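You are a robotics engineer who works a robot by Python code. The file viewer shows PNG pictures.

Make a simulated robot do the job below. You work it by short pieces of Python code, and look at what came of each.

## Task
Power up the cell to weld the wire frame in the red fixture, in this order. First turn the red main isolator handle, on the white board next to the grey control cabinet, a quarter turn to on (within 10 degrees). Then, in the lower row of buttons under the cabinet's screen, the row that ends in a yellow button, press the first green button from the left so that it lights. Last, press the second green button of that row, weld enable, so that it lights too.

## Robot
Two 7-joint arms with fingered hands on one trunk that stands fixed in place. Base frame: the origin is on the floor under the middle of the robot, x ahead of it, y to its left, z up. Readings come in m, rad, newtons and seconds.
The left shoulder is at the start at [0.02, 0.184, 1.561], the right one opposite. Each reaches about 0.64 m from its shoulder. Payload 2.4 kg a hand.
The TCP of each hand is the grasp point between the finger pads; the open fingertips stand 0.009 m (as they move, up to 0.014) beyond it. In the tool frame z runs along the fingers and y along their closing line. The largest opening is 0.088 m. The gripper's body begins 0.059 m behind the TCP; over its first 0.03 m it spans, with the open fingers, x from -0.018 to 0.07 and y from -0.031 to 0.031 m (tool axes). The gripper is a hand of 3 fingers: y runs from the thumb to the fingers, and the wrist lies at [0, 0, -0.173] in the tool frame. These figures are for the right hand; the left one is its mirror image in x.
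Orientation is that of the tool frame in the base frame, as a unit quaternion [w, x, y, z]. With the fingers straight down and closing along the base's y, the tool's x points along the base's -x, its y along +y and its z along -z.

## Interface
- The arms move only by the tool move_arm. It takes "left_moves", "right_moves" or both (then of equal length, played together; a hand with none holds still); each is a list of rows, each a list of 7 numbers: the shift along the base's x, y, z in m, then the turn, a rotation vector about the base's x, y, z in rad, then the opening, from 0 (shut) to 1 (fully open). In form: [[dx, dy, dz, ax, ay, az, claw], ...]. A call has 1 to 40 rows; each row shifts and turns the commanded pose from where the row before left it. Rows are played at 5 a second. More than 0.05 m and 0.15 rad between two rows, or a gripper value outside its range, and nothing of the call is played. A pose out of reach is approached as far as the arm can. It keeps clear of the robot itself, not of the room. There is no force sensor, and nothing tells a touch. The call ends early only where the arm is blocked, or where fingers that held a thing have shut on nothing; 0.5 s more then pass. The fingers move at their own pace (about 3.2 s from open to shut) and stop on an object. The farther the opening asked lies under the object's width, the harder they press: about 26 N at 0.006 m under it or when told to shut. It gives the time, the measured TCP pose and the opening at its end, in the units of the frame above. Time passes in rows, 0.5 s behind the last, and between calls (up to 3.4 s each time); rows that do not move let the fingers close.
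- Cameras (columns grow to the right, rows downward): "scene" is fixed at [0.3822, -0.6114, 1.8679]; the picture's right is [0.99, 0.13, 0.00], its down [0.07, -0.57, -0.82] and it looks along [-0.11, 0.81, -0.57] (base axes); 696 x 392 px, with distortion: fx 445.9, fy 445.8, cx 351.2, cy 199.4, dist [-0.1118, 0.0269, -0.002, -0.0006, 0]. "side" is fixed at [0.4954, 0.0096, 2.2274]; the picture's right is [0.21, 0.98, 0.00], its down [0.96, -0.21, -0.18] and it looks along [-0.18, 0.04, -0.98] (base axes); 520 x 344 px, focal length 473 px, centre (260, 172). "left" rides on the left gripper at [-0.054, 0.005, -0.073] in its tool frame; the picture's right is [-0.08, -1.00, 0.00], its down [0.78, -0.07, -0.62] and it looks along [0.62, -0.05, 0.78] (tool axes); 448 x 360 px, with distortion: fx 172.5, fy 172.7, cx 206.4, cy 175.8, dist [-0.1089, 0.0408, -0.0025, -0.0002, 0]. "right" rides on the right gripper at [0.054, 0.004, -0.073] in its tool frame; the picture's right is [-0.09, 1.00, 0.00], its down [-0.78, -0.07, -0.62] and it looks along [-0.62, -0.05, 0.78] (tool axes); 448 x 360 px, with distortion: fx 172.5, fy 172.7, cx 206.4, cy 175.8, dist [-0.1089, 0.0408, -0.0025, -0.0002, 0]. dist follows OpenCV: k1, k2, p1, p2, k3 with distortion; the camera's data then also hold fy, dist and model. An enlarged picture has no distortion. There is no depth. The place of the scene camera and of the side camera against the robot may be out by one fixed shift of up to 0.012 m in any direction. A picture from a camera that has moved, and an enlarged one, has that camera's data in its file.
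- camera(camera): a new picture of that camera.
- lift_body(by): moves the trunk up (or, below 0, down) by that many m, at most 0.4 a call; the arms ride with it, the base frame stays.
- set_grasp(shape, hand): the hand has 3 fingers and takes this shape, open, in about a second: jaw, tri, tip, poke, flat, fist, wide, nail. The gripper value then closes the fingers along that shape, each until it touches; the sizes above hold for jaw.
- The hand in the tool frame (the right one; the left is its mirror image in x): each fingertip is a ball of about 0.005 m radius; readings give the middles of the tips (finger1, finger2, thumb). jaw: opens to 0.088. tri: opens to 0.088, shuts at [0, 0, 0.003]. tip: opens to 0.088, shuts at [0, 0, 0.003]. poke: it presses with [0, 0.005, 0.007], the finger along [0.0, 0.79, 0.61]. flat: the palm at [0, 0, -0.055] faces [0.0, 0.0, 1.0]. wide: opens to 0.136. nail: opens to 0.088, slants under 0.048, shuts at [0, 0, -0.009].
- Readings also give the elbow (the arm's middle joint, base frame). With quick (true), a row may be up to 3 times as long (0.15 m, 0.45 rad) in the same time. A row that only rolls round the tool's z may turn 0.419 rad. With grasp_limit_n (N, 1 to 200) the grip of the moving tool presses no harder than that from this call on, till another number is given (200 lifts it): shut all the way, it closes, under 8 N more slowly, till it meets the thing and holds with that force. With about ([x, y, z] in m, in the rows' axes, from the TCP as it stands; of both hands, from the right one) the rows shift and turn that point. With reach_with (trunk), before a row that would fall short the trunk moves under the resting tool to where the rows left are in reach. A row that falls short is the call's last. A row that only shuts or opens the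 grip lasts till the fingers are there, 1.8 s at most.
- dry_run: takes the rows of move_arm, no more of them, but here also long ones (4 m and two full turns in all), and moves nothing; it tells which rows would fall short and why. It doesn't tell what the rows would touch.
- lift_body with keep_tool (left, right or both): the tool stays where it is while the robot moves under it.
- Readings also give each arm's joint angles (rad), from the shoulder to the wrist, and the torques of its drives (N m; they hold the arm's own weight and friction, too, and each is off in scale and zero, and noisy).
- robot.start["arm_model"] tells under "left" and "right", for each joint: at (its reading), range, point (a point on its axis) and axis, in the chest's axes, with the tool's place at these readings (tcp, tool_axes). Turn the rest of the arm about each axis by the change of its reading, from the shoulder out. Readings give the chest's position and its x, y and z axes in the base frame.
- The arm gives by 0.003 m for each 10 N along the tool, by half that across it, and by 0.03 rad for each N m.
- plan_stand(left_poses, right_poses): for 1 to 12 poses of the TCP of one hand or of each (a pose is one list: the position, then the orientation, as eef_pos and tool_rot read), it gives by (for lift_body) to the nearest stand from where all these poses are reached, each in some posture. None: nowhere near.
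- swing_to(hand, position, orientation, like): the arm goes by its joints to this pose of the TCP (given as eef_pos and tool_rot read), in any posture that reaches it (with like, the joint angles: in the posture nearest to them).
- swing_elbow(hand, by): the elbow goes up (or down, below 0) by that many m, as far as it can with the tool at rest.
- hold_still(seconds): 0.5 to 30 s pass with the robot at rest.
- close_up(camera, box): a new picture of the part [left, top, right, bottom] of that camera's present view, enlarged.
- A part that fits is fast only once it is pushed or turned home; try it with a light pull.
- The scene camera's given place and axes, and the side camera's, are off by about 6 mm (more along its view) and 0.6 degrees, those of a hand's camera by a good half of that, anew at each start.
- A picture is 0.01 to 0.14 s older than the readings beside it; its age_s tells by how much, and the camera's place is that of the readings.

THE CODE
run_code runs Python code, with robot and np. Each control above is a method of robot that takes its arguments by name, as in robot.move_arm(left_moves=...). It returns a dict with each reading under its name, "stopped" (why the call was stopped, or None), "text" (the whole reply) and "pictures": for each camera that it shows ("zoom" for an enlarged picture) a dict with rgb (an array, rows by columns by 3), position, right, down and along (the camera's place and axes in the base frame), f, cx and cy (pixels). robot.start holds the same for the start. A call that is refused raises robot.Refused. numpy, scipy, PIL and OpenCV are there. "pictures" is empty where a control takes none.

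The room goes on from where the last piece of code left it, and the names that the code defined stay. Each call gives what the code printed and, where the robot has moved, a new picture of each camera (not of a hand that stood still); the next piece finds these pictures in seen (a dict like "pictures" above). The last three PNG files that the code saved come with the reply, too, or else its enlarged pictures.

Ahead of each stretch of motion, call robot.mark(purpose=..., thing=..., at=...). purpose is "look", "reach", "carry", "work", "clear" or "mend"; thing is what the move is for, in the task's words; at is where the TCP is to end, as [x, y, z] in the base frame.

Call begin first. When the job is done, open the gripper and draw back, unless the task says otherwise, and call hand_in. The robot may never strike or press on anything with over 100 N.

Request:
begin()

```text
The code runs in /workdir/runs/start0.
time_s: 0.0
left_eef_pos: [0.3147, 0.0856, 1.5676]
left_tool_rot: [-0.001, 0.0, 1.0, 0.001]
left_gripper_width: 0.0878
left_shape: jaw
left_fingertips: [[-0.008, 0.0491, 0.0041], [0.0073, 0.0491, 0.003], [0.0, -0.0505, 0.0036]]
left_joint angles: [2.391, 0.435, 1.185, 1.602, 2.297, 1.578, -0.55]
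left_joint torques: [5.55, 0.06, 1.66, -0.76, 0.07, -0.07, -0.08]
left_elbow: [0.178, 0.265, 1.7238]
right_eef_pos: [0.3161, -0.2011, 1.5849]
right_tool_rot: [0.001, 0.0, 1.0, 0.0]
right_gripper_width: 0.0878
right_shape: jaw
right_fingertips: [[0.0084, 0.0491, 0.0044], [-0.0078, 0.0489, 0.004], [-0.0002, -0.05, 0.003]]
right_joint angles: [2.613, 0.693, 0.887, 1.604, 2.306, 1.656, 2.239]
right_joint torques: [4.79, -1.4, 2.83, -1.28, -0.01, 0.02, -0.05]
right_elbow: [0.1341, -0.3215, 1.7185]
trunk travel left (down, up): [-0.774, 0.056]
chest position: [-0.0006, 0.0008, 1.5601]
chest axes: [[1.0, 0.0, -0.0002], [0.0, 1.0, 0.0], [0.0002, 0.0, 1.0]]
at 0 s; pictures: scene, right, left, side
```

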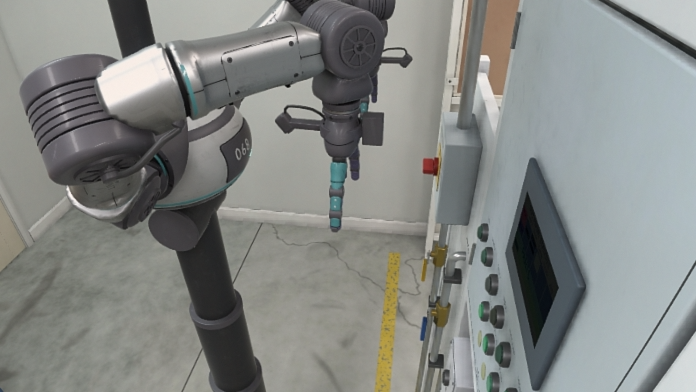

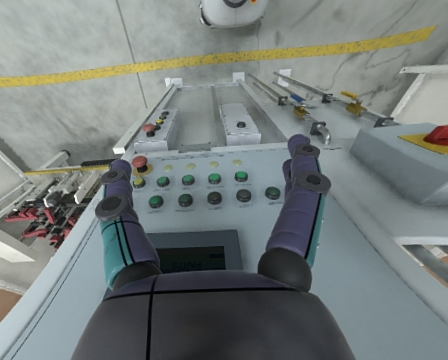

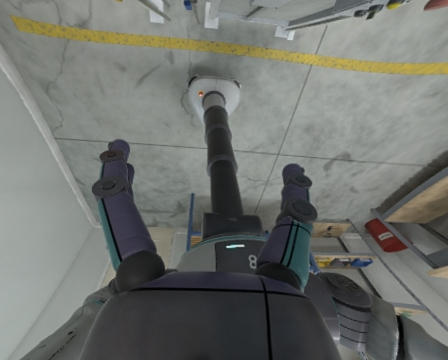

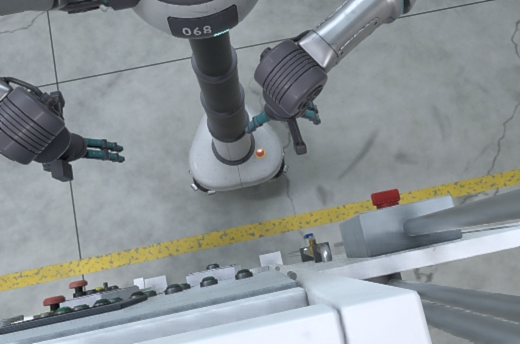

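```python
import json
from PIL import Image
print(robot.start.keys())
print(robot.start['arm_model'])
for k,v in robot.start['pictures'].items():
    print(k,{a:b for a,b in v.items() if a!='rgb'})
P0=robot.start['pictures']
a=robot.close_up(camera='scene',box=[400,110,500,230])
b=robot.close_up(camera='scene',box=[440,200,600,392])
c=robot.close_up(camera='right',box=[110,130,310,230])
print(a['text']); print({k:v for k,v in a['pictures']['zoom'].items() if k!='rgb'})
```

```text
dict_keys(['stopped', 'text', 'time_s', 'left_eef_pos', 'left_tool_rot', 'left_gripper_width', 'left_shape', 'left_fingertips', 'left_joint angles', 'left_joint torques', 'left_elbow', 'right_eef_pos', 'right_tool_rot', 'right_gripper_width', 'right_shape', 'right_fingertips', 'right_joint angles', 'right_joint torques', 'right_elbow', 'trunk travel left (down, up)', 'chest position', 'chest axes', 'pictures', 'arm_model'])
{'left': {'at': [2.3904, 0.43494, 1.18508, 1.60186, 2.29616, 1.57865, -0.54943], 'range': [[-1.15192, 2.96706], [-0.40143, 2.56563], [-2.56563, 2.56563], [0.03491, 2.51327], [-2.86234, 2.86234], [-2.00713, 2.00713], [-3.00197, 3.00197]], 'point': [[0.0196, 0.1232, 0.0002], [0.0196, 0.1844, 0.0002], [0.064, 0.2146, 0.0478], [0.1818, 0.2632, 0.1596], [0.2353, 0.2132, 0.1775], [0.3137, 0.0852, 0.1788], [0.3137, 0.0852, 0.1238]], 'axis': [[0.0, -1.0, 0.0], [-0.731, 0.0, 0.6823], [-0.6188, -0.4214, -0.663], [0.5692, 0.3411, -0.7481], [-0.522, 0.8529, -0.0082], [0.853, 0.522, 0.0002], [-0.0003, 0.0002, 1.0]], 'slides': [False, False, False, False, False, False, False], 'tcp': [0.3138, 0.0852, 0.0057], 'tool_axes': [[-1.0, 0.0002, -0.0003], [0.0002, 1.0, -0.0002], [0.0003, -0.0002, -1.0]]}, 'right': {'at': [2.61189, 0.69237, 0.8868, 1.60431, 2.30575, 1.65614, 2.24013], 'range': [[-1.15192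, 2.96706], [-0.40143, 2.56563], [-2.56563, 2.56563], [0.03491, 2.51327], [-2.86234, 2.86234], [-2.00713, 2.00713], [-3.00197, 3.00197]], 'point': [[0.0196, -0.1231, 0.0002], [0.0196, -0.1843, 0.0002], [0.0475, -0.2301, 0.0479], [0.1334, -0.3213, 0.162], [0.1996, -0.2939, 0.1855], [0.3169, -0.2011, 0.1984], [0.3169, -0.2011, 0.1434]], 'axis': [[0.0, -1.0, 0.0], [0.8631, 0.0, -0.505], [0.3887, -0.6383, 0.6644], [-0.4652, 0.4865, 0.7395], [0.7818, 0.6177, 0.0855], [-0.62, 0.7846, 0.0005], [-0.0001, 0.0006, -1.0]], 'slides': [False, False, False, False, False, False, False], 'tcp': [0.3169, -0.201, 0.0253], 'tool_axes': [[-1.0, 0.0006, 0.0001], [0.0006, 1.0, 0.0006], [-0.0001, 0.0006, -1.0]]}}
scene {'position': array([ 0.3822, -0.6114,  1.8679]), 'right': array([0.9914, 0.1311, 0.    ]), 'down': array([ 0.0748, -0.5651, -0.8216]), 'along': array([-0.1077,  0.8145, -0.5701]), 'f': 445.9, 'cx': 351.2, 'cy': 199.4, 'fy': 445.8, 'dist': array([-0.1118,  0.0269, -0.002 , -0.0006,  0.    ]), 'model': 'radial', 'age_s': 0.062}
right {'position': array([ 0.2646, -0.1959,  1.6579]), 'right': array([ 8.460e-02,  9.965e-01, -2.000e-04]), 'down': array([ 0.7812, -0.0662,  0.6208]), 'along': array([ 0.6186, -0.0528, -0.784 ]), 'f': 172.5, 'cx': 206.4, 'cy': 175.8, 'fy': 172.7, 'dist': array([-0.1089,  0.0408, -0.0025, -0.0002,  0.    ]), 'model': 'radial', 'age_s': 0.043}
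left {'position': array([0.3682, 0.0888, 1.6383]), 'right': array([ 0.0842, -0.9964,  0.    ]), 'down': array([-0.7808, -0.066 ,  0.6212]), 'along': array([-0.6191, -0.0523, -0.7836]), 'f': 172.5, 'cx': 206.4, 'cy': 175.8, 'fy': 172.7, 'dist': array([-0.1089,  0.0408, -0.0025, -0.0002,  0.    ]), 'model': 'radial', 'age_s': 0.024}
side {'position': array([0.4954, 0.0096, 2.2274]), 'right': array([0.2088, 0.978 , 0.    ]), 'down': array([ 0.9621, -0.2054, -0.1795]), 'along': array([-0.1755,  0.0375, -0.9838]), 'f': 472.6, 'cx': 260.0, 'cy': 172.0, 'age_s': 0.114}
3.19 times; it has an f, cx and cy of its own
{'position': array([ 0.3822, -0.6114,  1.8679]), 'right': array([0.9914, 0.1311, 0.    ]), 'down': array([ 0.0748, -0.5651, -0.8216]), 'along': array([-0.1077,  0.8145, -0.5701]), 'f': 1424.6, 'cx': 28.1, 'cy': 290.0, 'age_s': 0.062}
at 0 s; pictures: 002_zoom.png, 003_zoom.png, 004_zoom.png
```

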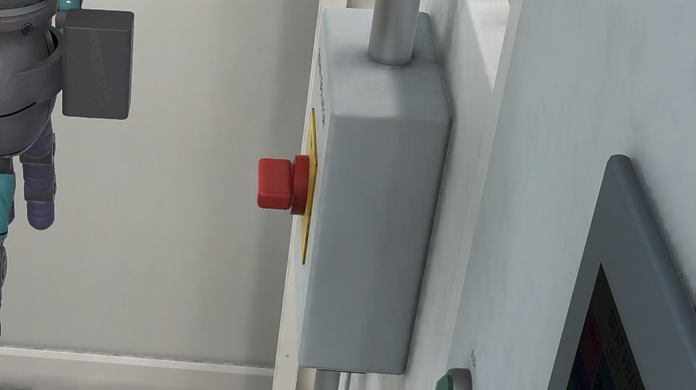

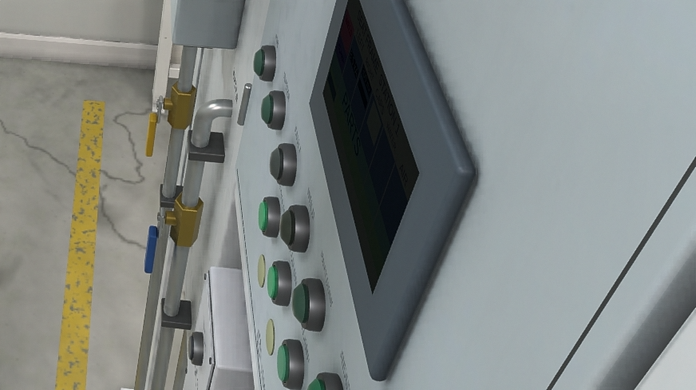

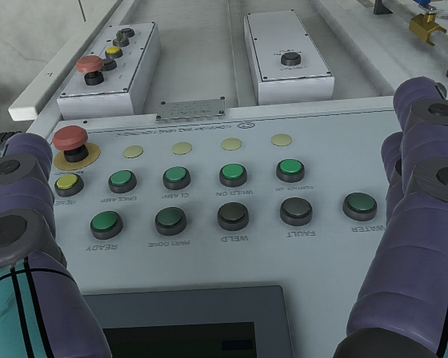

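```python
import cv2
def save(name,rgb,scale=1,rot=0):
    im=Image.fromarray(np.asarray(rgb).astype(np.uint8))
    if scale!=1: im=im.resize((int(im.width*scale),int(im.height*scale)),Image.LANCZOS)
    if rot: im=im.rotate(rot,expand=True)
    im.save(name)
Z={}
def zoom(cam,box,key,scale=1,rot=0):
    r=robot.close_up(camera=cam,box=box)
    p=r['pictures']['zoom']; Z[key]=p
    save(key+'.png',p['rgb'],scale,rot)
    print(key,p['rgb'].shape,p['f'],p['cx'],p['cy'])
    return p
zoom('right',[195,155,270,215],'r_btn',2)
zoom('side',[340,170,430,240],'s_iso',2)
zoom('right',[378,110,448,166],'r_iso',2)
```

```text
r_btn (358, 448, 3) 1010.5 66.9 123.3
s_iso (344, 520, 3) 2322.3 -354.3 9.8
r_iso (358, 448, 3) 1015.8 -1065.8 413.1
at 0 s; pictures: r_btn.png, s_iso.png, r_iso.png
```

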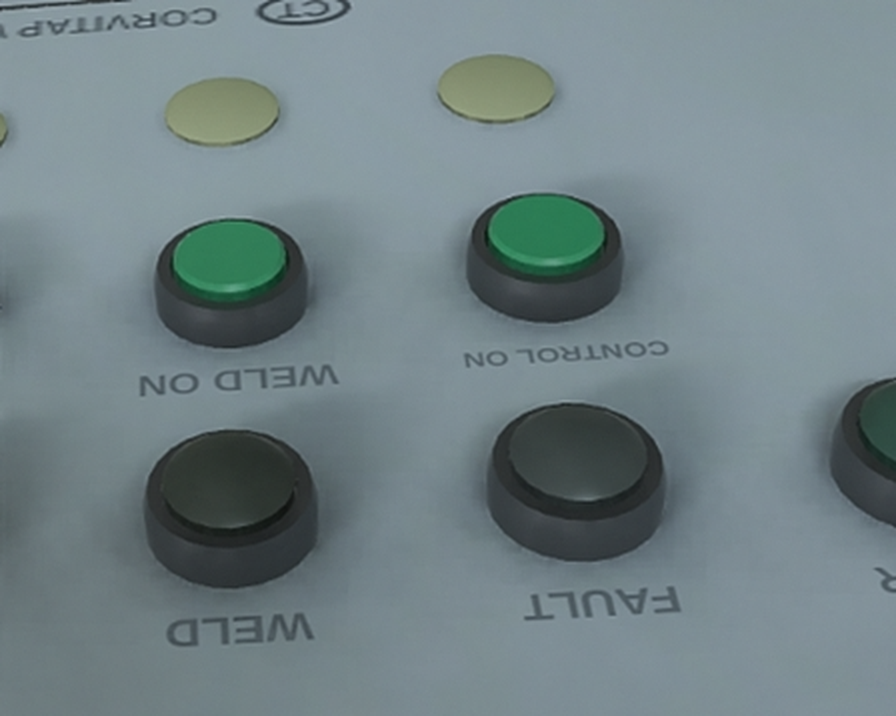

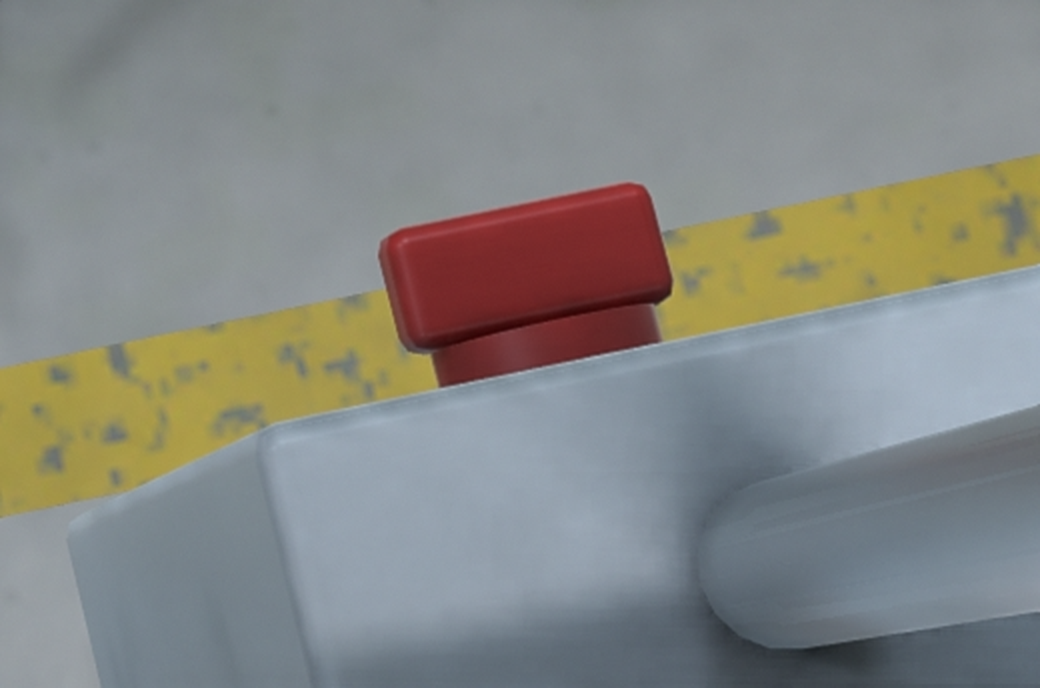

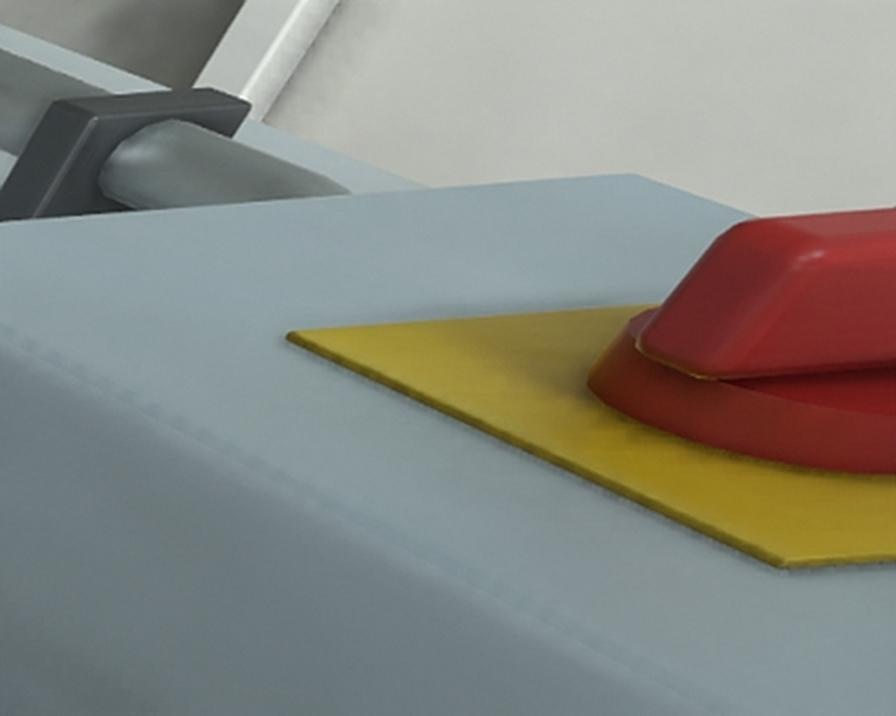

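```python
zoom('scene',[400,140,470,196],'c_iso',2)
zoom('scene',[450,290,530,365],'c_btn',2)
zoom('side',[130,250,260,320],'s_btn',2)
```

```text
c_iso (390, 696, 3) 3071.7 -233.6 412.7
c_btn (390, 696, 3) 2166.3 -345.3 -446.0
s_btn (344, 520, 3) 1890.3 520.0 -280.0
at 0 s; pictures: c_iso.png, c_btn.png, s_btn.png
```

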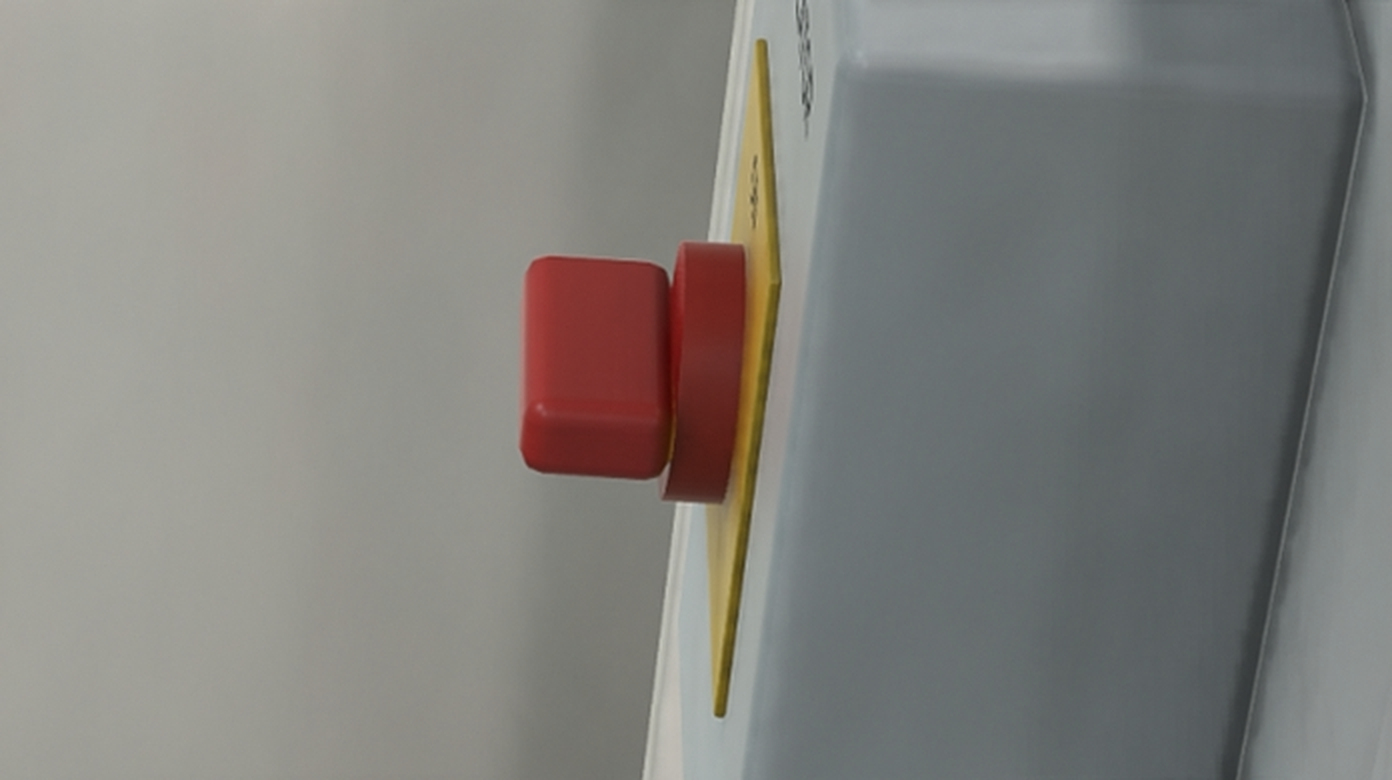

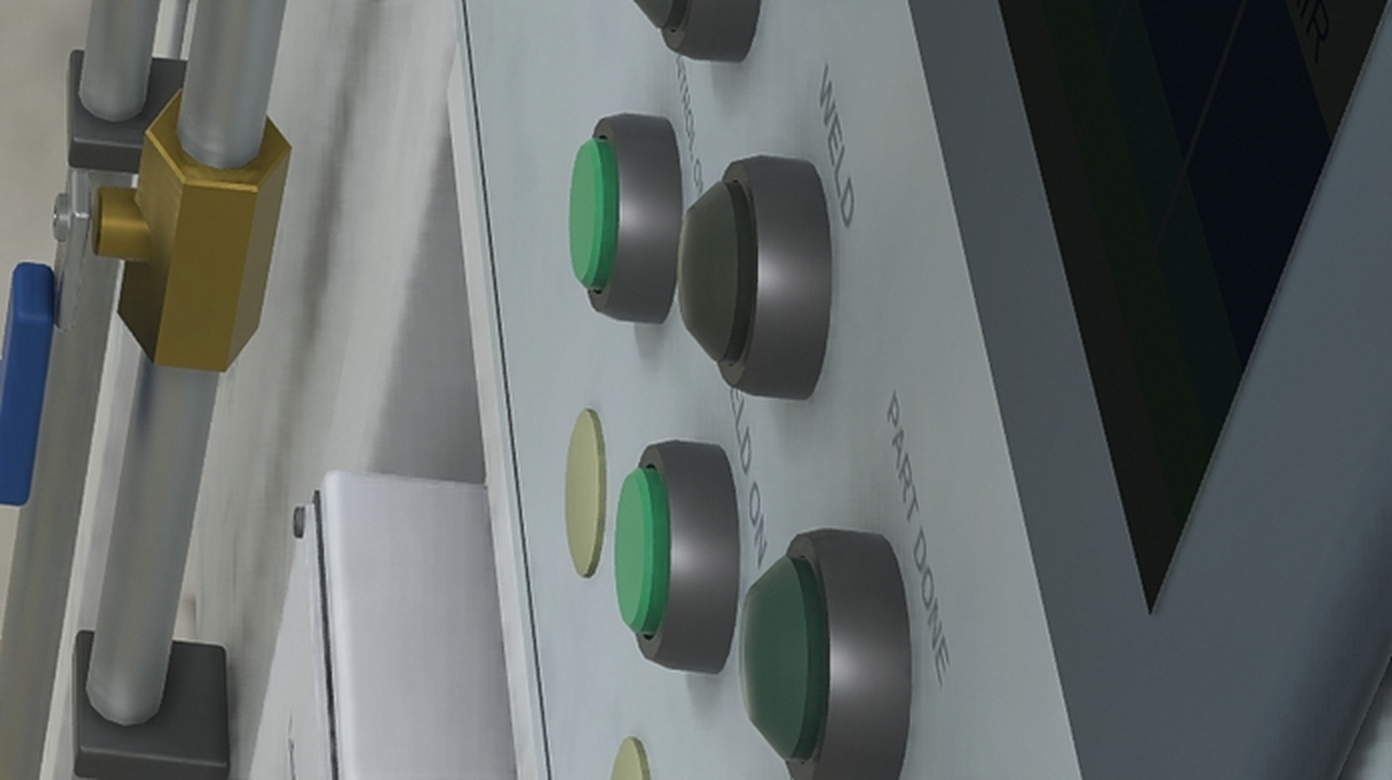

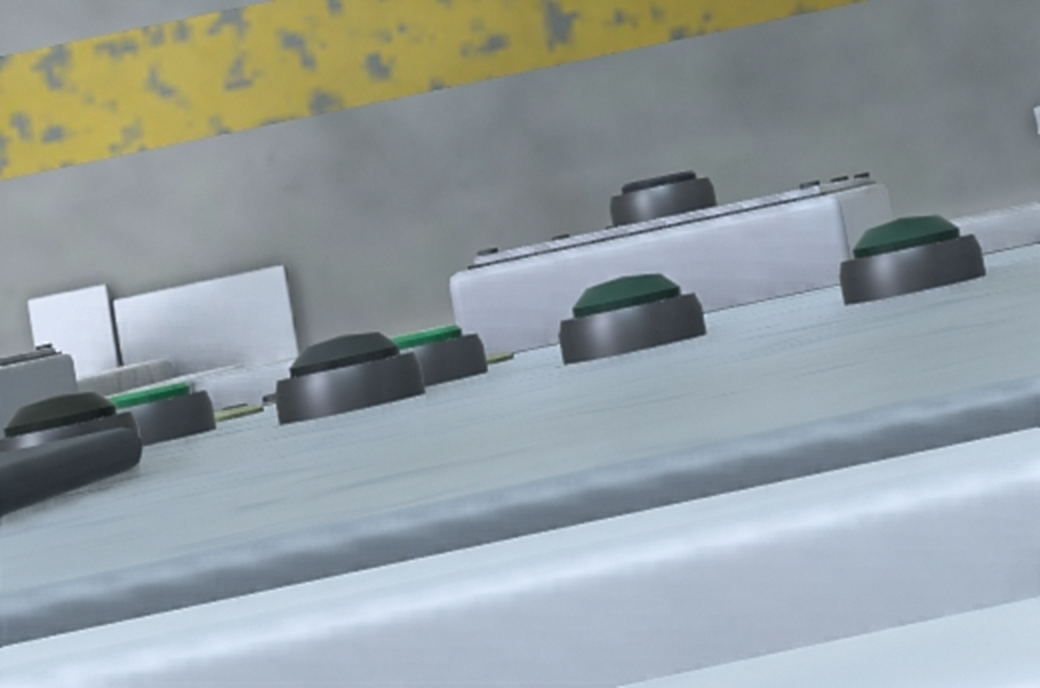

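```python
zoom('left',[378,0,448,56],'l_iso',2)
zoom('side',[300,160,520,320],'s_wide',2)
zoom('right',[300,80,448,240],'r_wide',2)
```

```text
l_iso (358, 448, 3) 1005.2 -1010.9 1058.9
s_wide (344, 520, 3) 1016.0 -39.0 25.8
r_wide (358, 448, 3) 359.2 -140.2 212.6
at 0 s; pictures: l_iso.png, s_wide.png, r_wide.png
```

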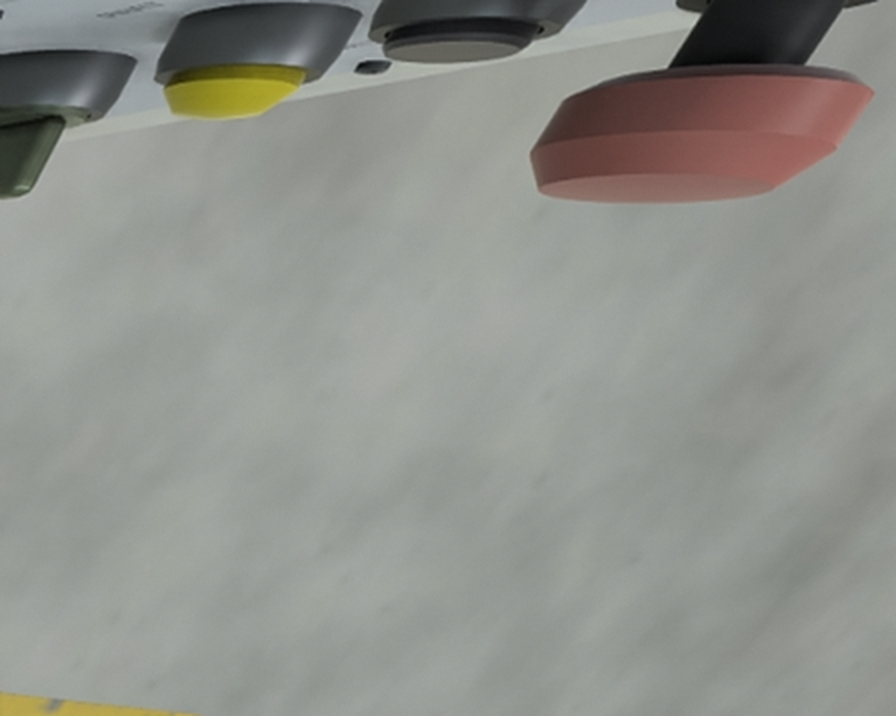

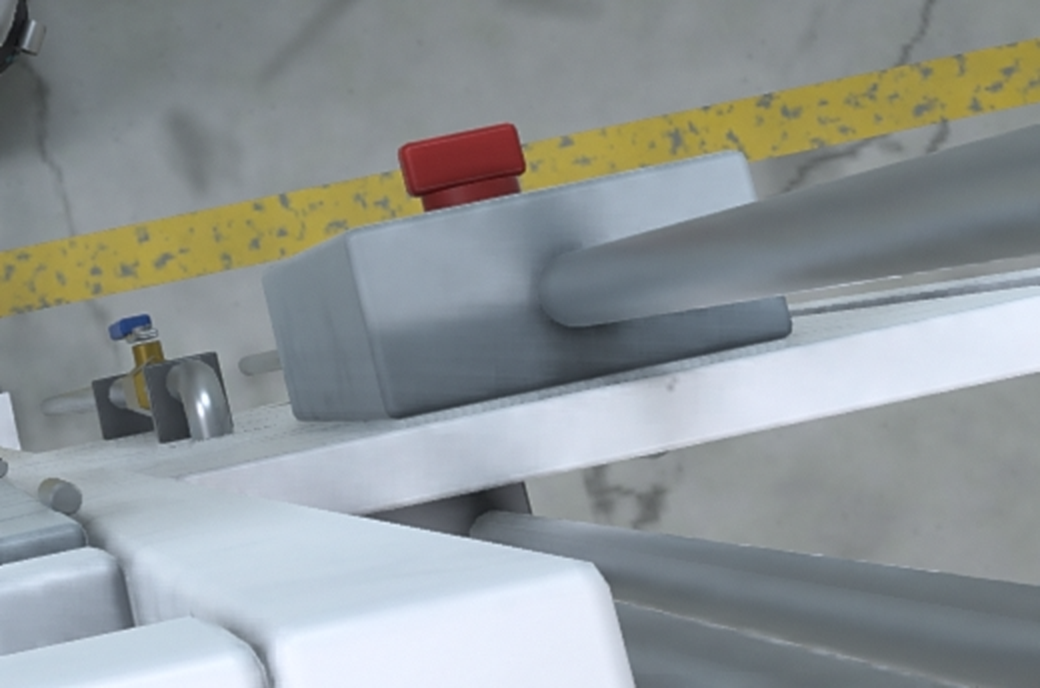

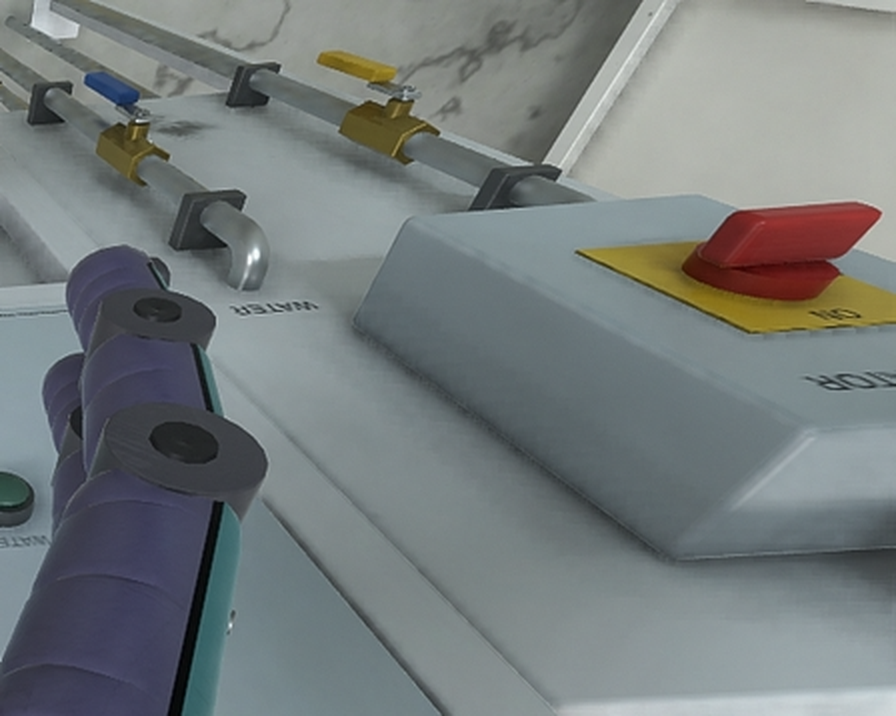

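```python
def ray(p,u,v,s=1):
    u=u/s; v=v/s
    if 'dist' in p and p.get('dist') is not None:
        K=np.array([[p['f'],0,p['cx']],[0,p.get('fy',p['f']),p['cy']],[0,0,1]])
        x,y=cv2.undistortPointsIter(np.array([[[u,v]]],float),K,np.array(p['dist']),None,None,(3,100,1e-9))[0,0]
    else:
        x=(u-p['cx'])/p['f']; y=(v-p['cy'])/p['f']
    d=np.array(p['along'])+x*np.array(p['right'])+y*np.array(p['down'])
    return np.array(p['position']),d/np.linalg.norm(d)
def tri(*rays):
    A=np.zeros((3,3));b=np.zeros(3)
    for o,d in rays:
        M=np.eye(3)-np.outer(d,d);A+=M;b+=M@o
    X=np.linalg.solve(A,b)
    return X.round(4),[round(float(np.linalg.norm(np.cross(X-o,d))),4) for o,d in rays]
def onx(r,x):
    o,d=r; return (o+d*(x-o[0])/d[0]).round(4)
def onz(r,z):
    o,d=r; return (o+d*(z-o[2])/d[2]).round(4)
def proj(p,X,s=1):
    d=np.array(X)-p['position']; x=d@p['right']/(d@p['along']); y=d@p['down']/(d@p['along'])
    if 'dist' in p:
        k1,k2,p1,p2,k3=p['dist']; r2=x*x+y*y; f=1+k1*r2+k2*r2*r2
        x,y=x*f+2*p1*x*y+p2*(r2+2*x*x), y*f+p1*(r2+2*y*y)+2*p2*x*y
    return np.array([p['f']*x+p['cx'],p.get('fy',p['f'])*y+p['cy']])*s
R=lambda k,u,v:ray(Z[k],u,v,2)
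print('b1',tri(R('r_btn',546,231),R('c_btn',587,213),R('s_btn',425,333)), tri(R('r_btn',546,231),R('c_btn',587,213)))
print('b2',tri(R('r_btn',230,256),R('c_btn',634,550),R('s_btn',150,391)), tri(R('r_btn',230,256),R('c_btn',634,550)))
# handle top front corners
print('near top front',tri(R('c_iso',535,408),R('s_iso',397,237),R('r_iso',812,252)))
print('far top front',tri(R('c_iso',538,260),R('s_iso',640,187),R('r_wide',876,208)))
print('near top back',tri(R('c_iso',668,412),R('s_iso',418,345),R('r_iso',712,372)))
print('plate near top',tri(R('c_iso',772,282),R('r_iso',782,562)))
print('plate near bot',tri(R('c_iso',715,714),R('r_iso',288,333)))
print('box near top',tri(R('c_iso',850,60),R('r_wide',810,430),R('s_iso',265,437)))
print('box near bot', tri(R('r_wide',408,220),R('s_iso',72,532),ray(a['pictures']['zoom'],300,368)))
for u,v in [(265,432),(1040,265)]: print(onz(R('s_iso',u,v),1.55))
for u,v in [(0,645),(1040,372)]: print(onz(R('s_btn',u,v),1.9))
zoom('right',[410,100,448,170],'r_iso2',2)
```

```text
b1 (array([ 0.5143, -0.1367,  1.3462]), [0.0008, 0.0042, 0.0036]) (array([ 0.5185, -0.1346,  1.342 ]), [0.0014, 0.0014])
b2 (array([ 0.514 , -0.1993,  1.3474]), [0.0012, 0.0042, 0.0038]) (array([ 0.5183, -0.1977,  1.343 ]), [0.0011, 0.0011])
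near top front (array([0.4263, 0.2364, 1.3663]), [0.0043, 0.0011, 0.0033])
far top front (array([0.4262, 0.2841, 1.3648]), [0.0057, 0.0011, 0.0048])
near top back (array([0.4464, 0.2353, 1.3673]), [0.0049, 0.0011, 0.0041])
plate near top (array([0.4633, 0.2356, 1.3917]), [0.0029, 0.0029])
plate near bot (array([0.4624, 0.2328, 1.313 ]), [0.0031, 0.0031])
box near top (array([0.4619, 0.1828, 1.458 ]), [0.0045, 0.0033, 0.0015])
box near bot (array([0.4632, 0.1827, 1.2628]), [0.0026, 0.0011, 0.0033])
[0.464  0.1616 1.55  ]
[0.464  0.2789 1.55  ]
[ 0.5186 -0.0838  1.9   ]
[0.515  0.0054 1.9   ]
r_iso2 (358, 448, 3) 826.9 -903.6 382.9
at 0 s; pictures: r_iso2.png
```

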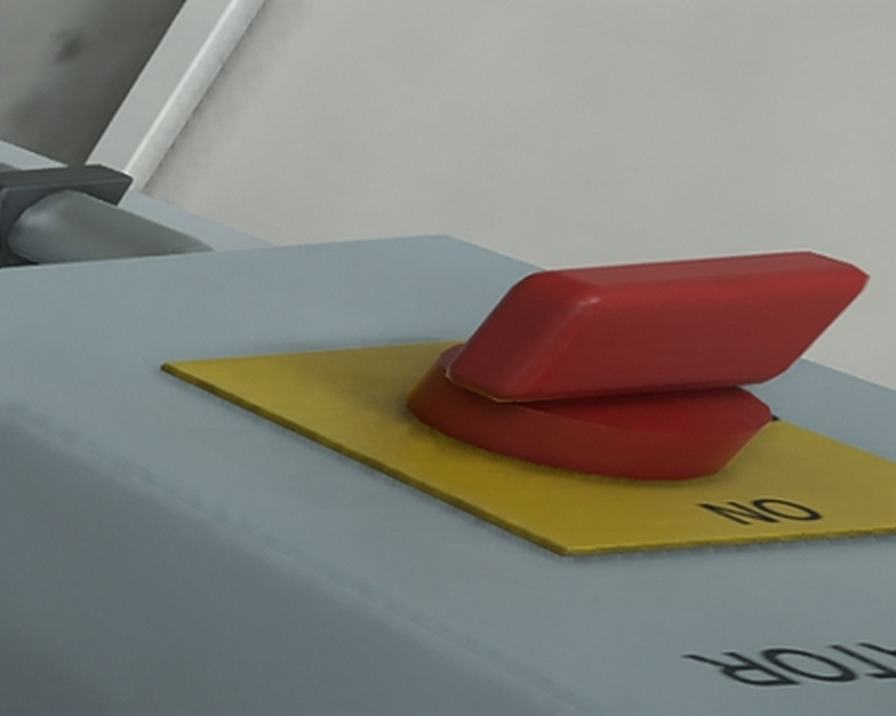

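```python
from scipy.spatial.transform import Rotation as Rot
def q2R(q): return Rot.from_quat([q[1],q[2],q[3],q[0]])
def R2q(r):
    q=r.as_quat(); return [float(q[3]),float(q[0]),float(q[1]),float(q[2])]
def frame(z,y):
    z=np.array(z,float);z/=np.linalg.norm(z);y=np.array(y,float);y-=z*(y@z);y/=np.linalg.norm(y)
    return Rot.from_matrix(np.column_stack([np.cross(y,z),y,z]))
def ease(n,ramp=2):
    w=np.ones(n)
    for i in range(min(ramp,n//2)):
        w[i]=w[-1-i]=(i+1)/(ramp+1)
    return w/w.sum()
def seg(p0,r0,p1,r1,g0,g1=None,vmax=0.04,wmax=0.14,ramp=2):
    if g1 is None: g1=g0
    dp=np.array(p1)-np.array(p0); rv=(r1*r0.inv()).as_rotvec()
    n=1
    while True:
        w=ease(n,ramp)
        if w.max()*np.linalg.norm(dp)<=vmax and w.max()*np.linalg.norm(rv)<=wmax: break
        n+=1
    c=np.cumsum(w)
    return [[*map(float,dp*k),*map(float,rv*k),float(np.clip(g0+(g1-g0)*cc,0,1))] for k,cc in zip(w,c)]
S=robot.start
pL=np.array(S['left_eef_pos']); rL=q2R(S['left_tool_rot'])
H=np.array([0.436,0.262,1.358])
for y in ([0,0,-1],[0,0,1]):
    rg=frame([1,0,0],y)
    pre=H-[0.075,0,0]
    rows=seg(pL,rL,pre,rg,1,0.6)
    print(len(rows))
    rows+=seg(pre,rg,H,rg,0.6)
    rows+=[[0,0,0,np.pi/2/11,0,0,0.1]]*11
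    r=robot.dry_run(left_moves=rows); print(y,r['text']); print(r.keys())
```

```text
17
[0, 0, -1] every row is in reach
left fingertips at the last pose, as now bent (base frame): [[0.439, 0.311, 1.364], [0.439, 0.311, 1.348], [0.439, 0.212, 1.356]]
dict_keys(['stopped', 'text', 'every row is in reach', 'left fingertips at the last pose, as now bent (base frame)', 'pictures'])
17
[0, 0, 1] left hand would fall short: row 11 (row 11: joint 4 at its end (1 is at the shoulder); short by 0.009 m and 0.07 rad; another posture of the arm reaches the last pose; with reach_with the robot looks for a place from which the rows are in reach)
left fingertips at the last pose, as now bent (base frame): [[0.439, 0.213, 1.348], [0.439, 0.213, 1.364], [0.439, 0.312, 1.356]]
dict_keys(['stopped', 'text', 'left hand would fall short', 'left fingertips at the last pose, as now bent (base frame)', 'pictures'])
at 0 s; pictures: scene, side
```

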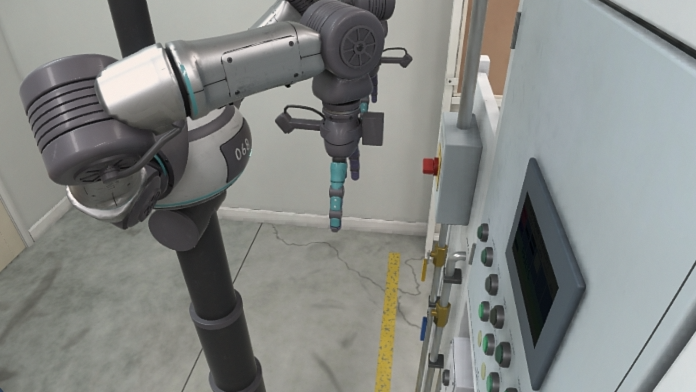

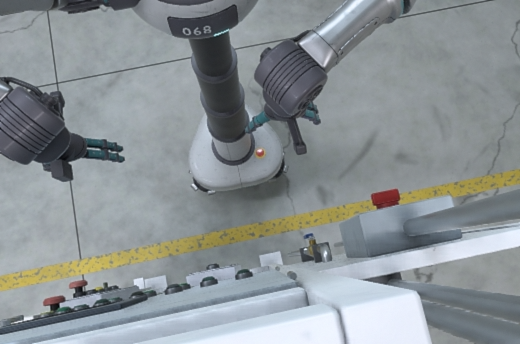

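```python
rg=frame([1,0,0],[0,0,-1])
pre=np.array([0.372,0.262,1.358])
robot.mark(purpose='reach',thing='red main isolator handle',at=H.tolist())
rows=seg(pL,rL,pre,rg,1,0.55)
r=robot.move_arm(left_moves=rows); print(r['text'])
cL=pre.copy()
```

```text
time_s: 3.9
left_eef_pos: [0.3706, 0.2616, 1.3566]
left_tool_rot: [-0.499, 0.501, -0.5, 0.501]
left_gripper_width: 0.0479
left_shape: jaw
left_fingertips: [[-0.0079, 0.0289, 0.0036], [0.0088, 0.0283, 0.0039], [-0.0001, -0.0288, 0.0027]]
left_joint angles: [1.335, 1.168, 0.834, 2.065, -0.932, 1.302, 2.344]
left_joint torques: [3.72, 1.67, 1.49, 1.47, -0.01, 0.06, -0.17]
left_elbow: [0.1244, 0.3983, 1.515]
right_eef_pos: [0.3166, -0.2011, 1.5846]
right_tool_rot: [0.001, 0.0, 1.0, 0.0]
right_gripper_width: 0.0878
right_shape: jaw
right_fingertips: [[0.0084, 0.0491, 0.0044], [-0.0078, 0.0489, 0.004], [-0.0002, -0.05, 0.003]]
right_joint angles: [2.611, 0.691, 0.887, 1.602, 2.306, 1.655, 2.239]
right_joint torques: [4.79, -1.36, 2.83, -1.24, -0.02, 0.0, -0.05]
right_elbow: [0.1341, -0.3215, 1.7185]
left joints allow a turn about the tool's z of: [6.283, -0.698]
trunk travel left (down, up): [-0.774, 0.056]
chest position: [-0.0006, 0.0009, 1.5601]
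chest axes: [[1.0, 0.0, -0.0003], [0.0, 1.0, 0.0], [0.0003, 0.0, 1.0]]
at 4 s; pictures: scene, left, side
```

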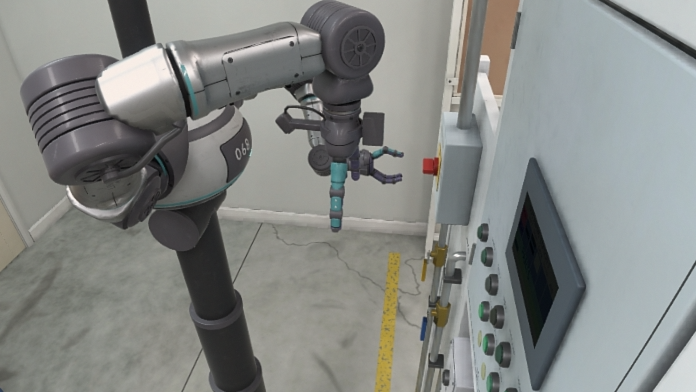

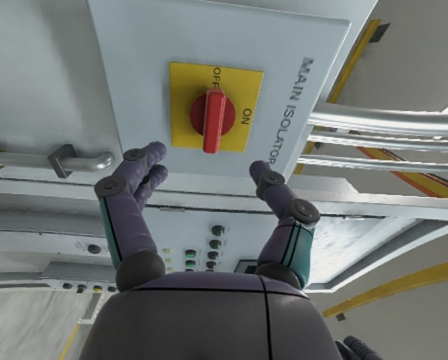

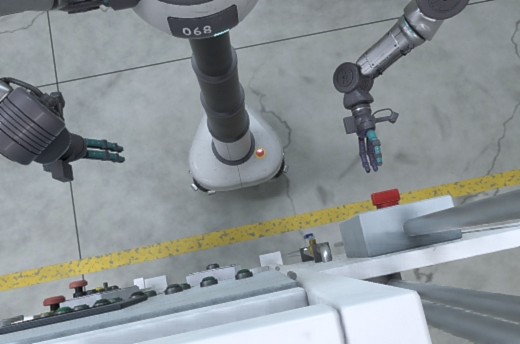

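```python
rpre=r
zoom('left',[160,55,270,160],'l_iso',2)
zoom('side',[340,135,430,225],'s_iso3',2)
zoom('scene',[375,135,455,195],'c_iso3',2)
print({k:v for k,v in Z['l_iso'].items() if k!='rgb'})
```

```text
l_iso (358, 448, 3) 555.8 194.1 409.3
s_iso3 (344, 520, 3) 1806.3 -217.8 141.4
c_iso3 (390, 696, 3) 2872.4 -66.0 417.6
{'position': array([0.2984, 0.316 , 1.3521]), 'right': array([0.0014, 0.0879, 0.9961]), 'down': array([-0.6211, -0.7806,  0.0696]), 'along': array([ 0.7837, -0.6188,  0.0535]), 'f': 555.8, 'cx': 194.1, 'cy': 409.3, 'age_s': 0.019}
at 4 s; pictures: l_iso.png, s_iso3.png, c_iso3.png
```

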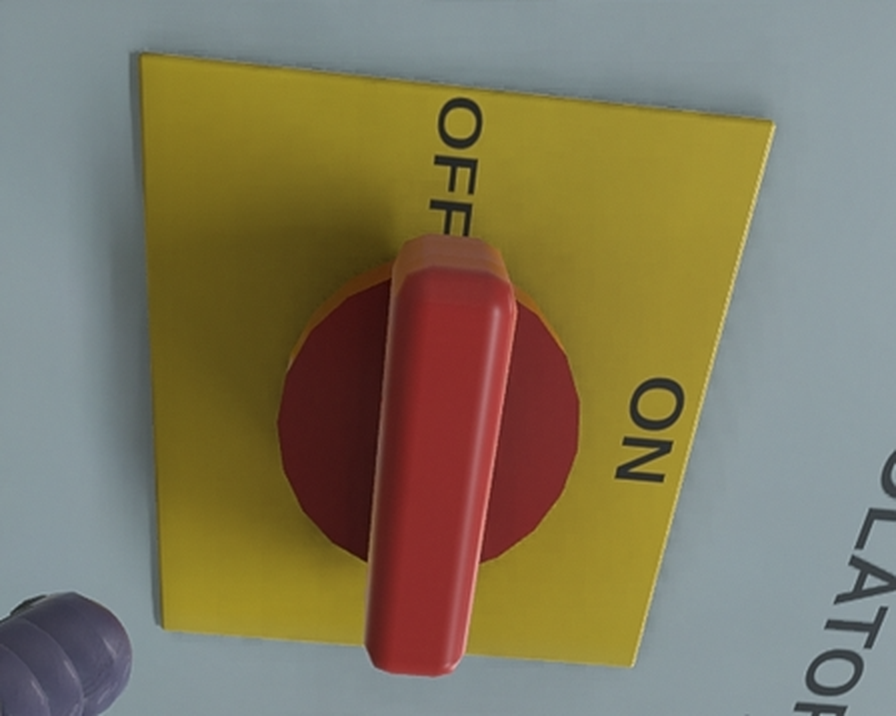

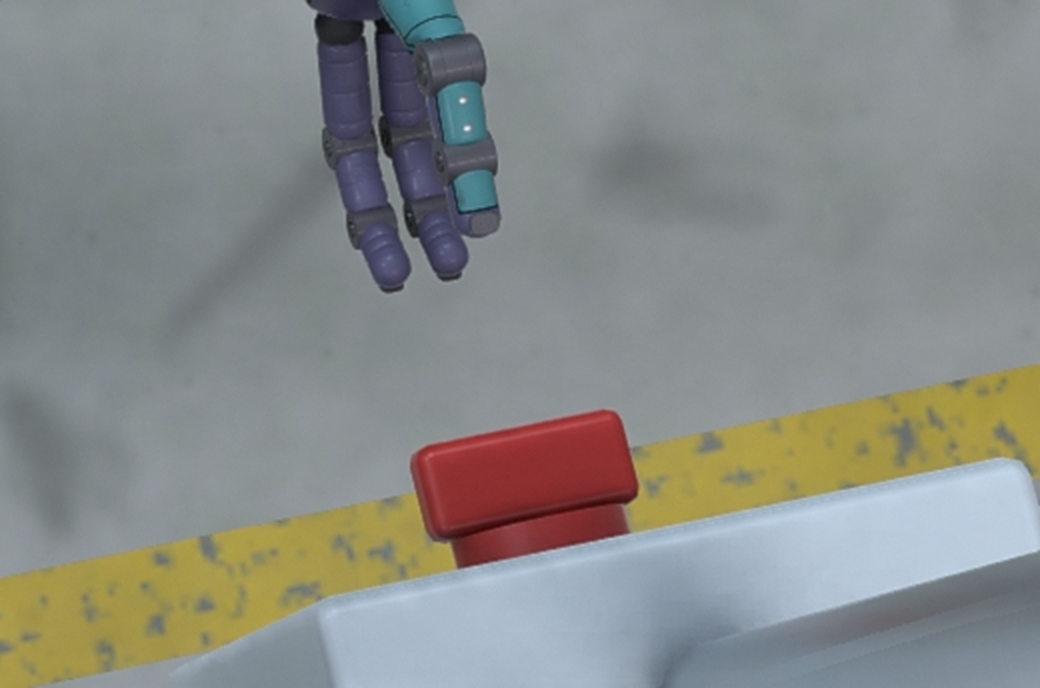

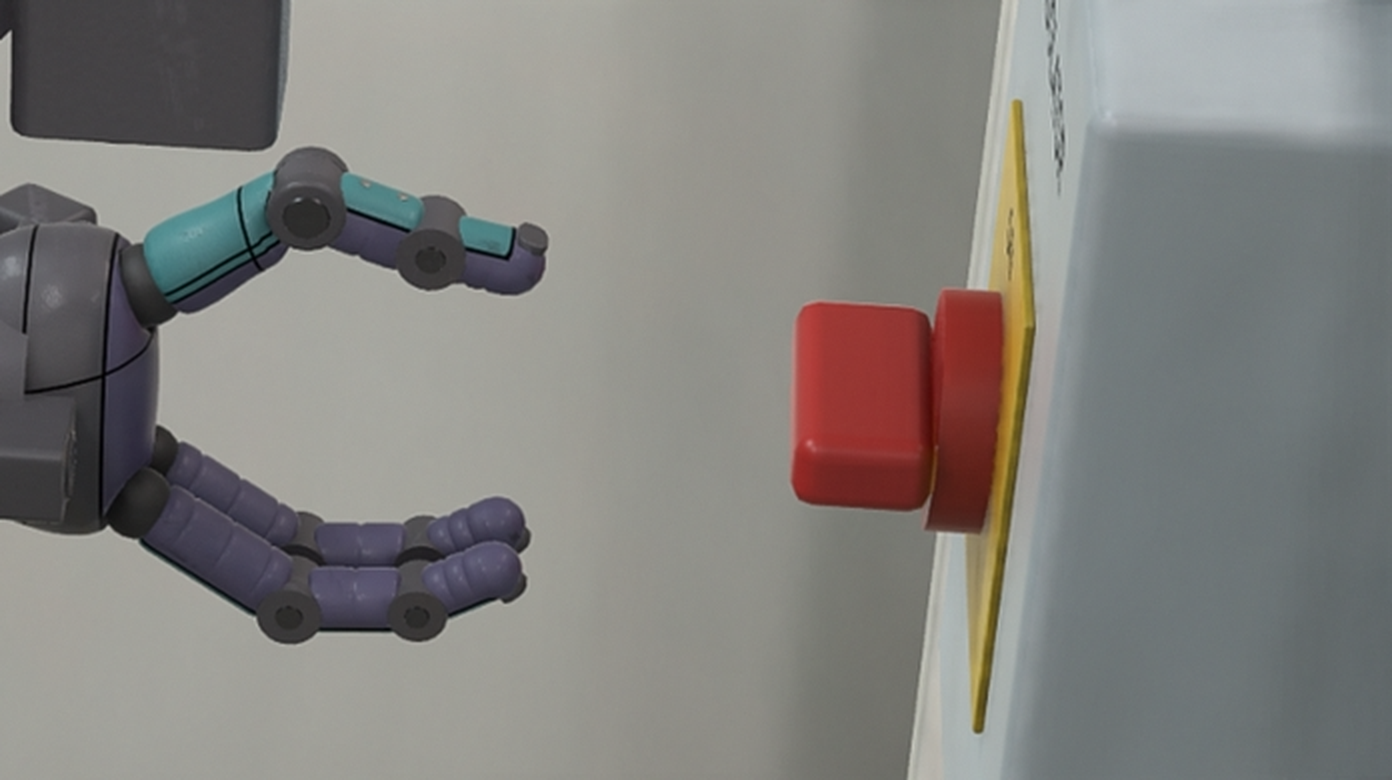

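```python
def tips(r,h): return np.array(r[h+'_eef_pos'])+q2R(r[h+'_tool_rot']).apply(np.array(r[h+'_fingertips']))
T=tips(rpre,'left'); print(T.round(4))
obs={'s_iso3':[(448,257),(391,268),(480,218)],'c_iso3':[(498,524),(494,569),(517,267)]}
off={}
for k in obs:
    es=[]
    for X,uv in zip(T,obs[k]):
        o,d=R(k,*uv); e=(X-o)-d*((X-o)@d); es.append(e)
        print(k,proj(Z[k],X,2).round(0),uv,e.round(4))
    off[k[0]]=np.mean(es,0)
print(off)
def RC(k,u,v):
    o,d=R(k,u,v); return o+off.get(k[0],0),d
print('near top front',tri(RC('c_iso',535,408),RC('s_iso',397,237),RC('l_iso',457,668)))
print('far top front',tri(RC('c_iso',538,260),RC('s_iso',640,187),RC('l_iso',503,305)))
print('plate near top',tri(RC('c_iso',772,282),RC('l_iso',633,667)),tri(R('r_iso',782,562),RC('l_iso',633,667)))
print('plate near bot',tri(RC('c_iso',715,714),RC('l_iso',163,629)),tri(R('r_iso',288,333),RC('l_iso',163,629)))
print('plate far top',tri(RC('c_iso',757,41),RC('l_iso',773,124)))
for x in (0.458,0.461,0.464):
    c=np.array([onx(R('l_iso',*uv),x) for uv in [(633,667),(163,629),(141,55),(773,124)]]);print(x,c,c.mean(0))
for x in (0.447,0.450):
    print('disc',[onx(R('l_iso',*uv),x) for uv in [(278,425),(580,425)]])
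for x in (0.423,0.426):
    print('bar',[onx(R('l_iso',*uv),x) for uv in [(388,300),(517,310),(365,650),(465,660),(412,676),(450,290)]])
for X in T: print(proj(seen['left'],X))
```

```text
[[0.3742 0.2694 1.3277]
 [0.3745 0.2527 1.3283]
 [0.3733 0.2618 1.3854]]
s_iso3 [467. 249.] (448, 257) [-0.0008  0.0047  0.0014]
s_iso3 [404. 263.] (391, 268) [-0.0004  0.0031  0.0009]
s_iso3 [494. 207.] (480, 218) [-0.0018  0.0036  0.0013]
c_iso3 [470. 530.] (498, 524) [-0.0049 -0.0007 -0.0012]
c_iso3 [467. 577.] (494, 569) [-0.0046 -0.0008 -0.0013]
c_iso3 [483. 267.] (517, 267) [-0.0058 -0.0001 -0.0002]
{'s': array([-0.00100038,  0.00380354,  0.00121264]), 'c': array([-0.00509755, -0.00057102, -0.0009035 ])}
near top front (array([0.4248, 0.2406, 1.3666]), [0.001, 0.0009, 0.0016])
far top front (array([0.4249, 0.2866, 1.3667]), [0.0004, 0.0004, 0.0001])
plate near top (array([0.4576, 0.2254, 1.4   ]), [0.0005, 0.0005]) (array([0.4578, 0.2243, 1.3984]), [0.0024, 0.0024])
plate near bot (array([0.4581, 0.2246, 1.3221]), [0.0014, 0.0014]) (array([0.4583, 0.2234, 1.3206]), [0.0031, 0.0031])
plate far top (array([0.4576, 0.3025, 1.4006]), [0.0003, 0.0003])
0.458 [[0.458  0.2254 1.4005]
 [0.458  0.2257 1.3234]
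 [0.458  0.3025 1.3236]
 [0.458  0.3023 1.4004]] [0.458    0.263975 1.361975]
0.461 [[0.461  0.2237 1.4014]
 [0.461  0.224  1.3228]
 [0.461  0.3023 1.3231]
 [0.461  0.302  1.4013]] [0.461   0.263   1.36215]
0.464 [[0.464  0.222  1.4023]
 [0.464  0.2223 1.3223]
 [0.464  0.302  1.3226]
 [0.464  0.3018 1.4022]] [0.464    0.262025 1.36235 ]
disc [array([0.447 , 0.264 , 1.3417]), array([0.447 , 0.2676, 1.3818])]
disc [array([0.45  , 0.263 , 1.3415]), array([0.45  , 0.2666, 1.3824])]
bar [array([0.423 , 0.2864, 1.3545]), array([0.423 , 0.2867, 1.3681]), array([0.423 , 0.2447, 1.3552]), array([0.423 , 0.2444, 1.3682]), array([0.423 , 0.2414, 1.3616]), array([0.423 , 0.288 , 1.3609])]
bar [array([0.426 , 0.2857, 1.3546]), array([0.426 , 0.286 , 1.3685]), array([0.426 , 0.243 , 1.3553]), array([0.426 , 0.2427, 1.3685]), array([0.426 , 0.2396, 1.3618]), array([0.426 , 0.2873, 1.3611])]
[150.87483788 151.41195773]
[155.32021314 176.64862724]
[258.17155923 172.30599463]
at 4 s; pictures: none, as the robot has not moved
```

```python
H=np.array([0.4335,0.264,1.3612])
robot.mark(purpose='reach',thing='red main isolator handle',at=H.tolist())
p=np.array(rpre['left_eef_pos'])
rows=seg(p,rg,H,rg,0.55,0.4,vmax=0.022)
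rows+=[[0,0,0,0,0,0,0.0]]
r=robot.move_arm(left_moves=rows); print(r['text'])
rgrip=r
zoom('left',[150,100,280,220],'l_g',2)
zoom('side',[340,150,430,225],'s_g',2)
zoom('scene',[390,135,460,195],'c_g',2)
```

```text
time_s: 7.7
left_eef_pos: [0.4352, 0.2649, 1.3617]
left_tool_rot: [-0.5, 0.5, -0.5, 0.501]
left_gripper_width: 0.0112
left_shape: jaw
left_fingertips: [[-0.0087, 0.011, 0.0027], [0.0083, 0.0109, 0.0027], [-0.0003, -0.008, 0.0022]]
left_joint angles: [1.396, 1.035, 0.895, 1.831, -0.815, 1.155, 2.417]
left_joint torques: [4.71, 0.68, 1.96, 1.09, -0.42, 0.48, -0.07]
left_elbow: [0.1556, 0.3794, 1.5165]
right_eef_pos: [0.3183, -0.2008, 1.5851]
right_tool_rot: [0.0, 0.0, 1.0, 0.0]
right_gripper_width: 0.0878
right_shape: jaw
right_fingertips: [[0.0084, 0.0491, 0.0044], [-0.0078, 0.0489, 0.004], [-0.0002, -0.05, 0.003]]
right_joint angles: [2.611, 0.691, 0.887, 1.602, 2.306, 1.656, 2.239]
right_joint torques: [5.41, -1.21, 2.96, -1.12, 0.08, 0.12, -0.01]
right_elbow: [0.1341, -0.3215, 1.7185]
left joints allow a turn about the tool's z of: [6.283, -0.698]
trunk travel left (down, up): [-0.774, 0.056]
chest position: [-0.0003, 0.0, 1.5602]
chest axes: [[1.0, -0.0001, -0.0009], [0.0001, 1.0, -0.0002], [0.0009, 0.0002, 1.0]]
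l_g (358, 448, 3) 499.5 197.4 226.6
s_g (344, 520, 3) 2167.5 -313.3 100.9
c_g (390, 696, 3) 2868.2 -130.0 417.5
at 8 s; pictures: scene, left, side, l_g.png, s_g.png, c_g.png
```

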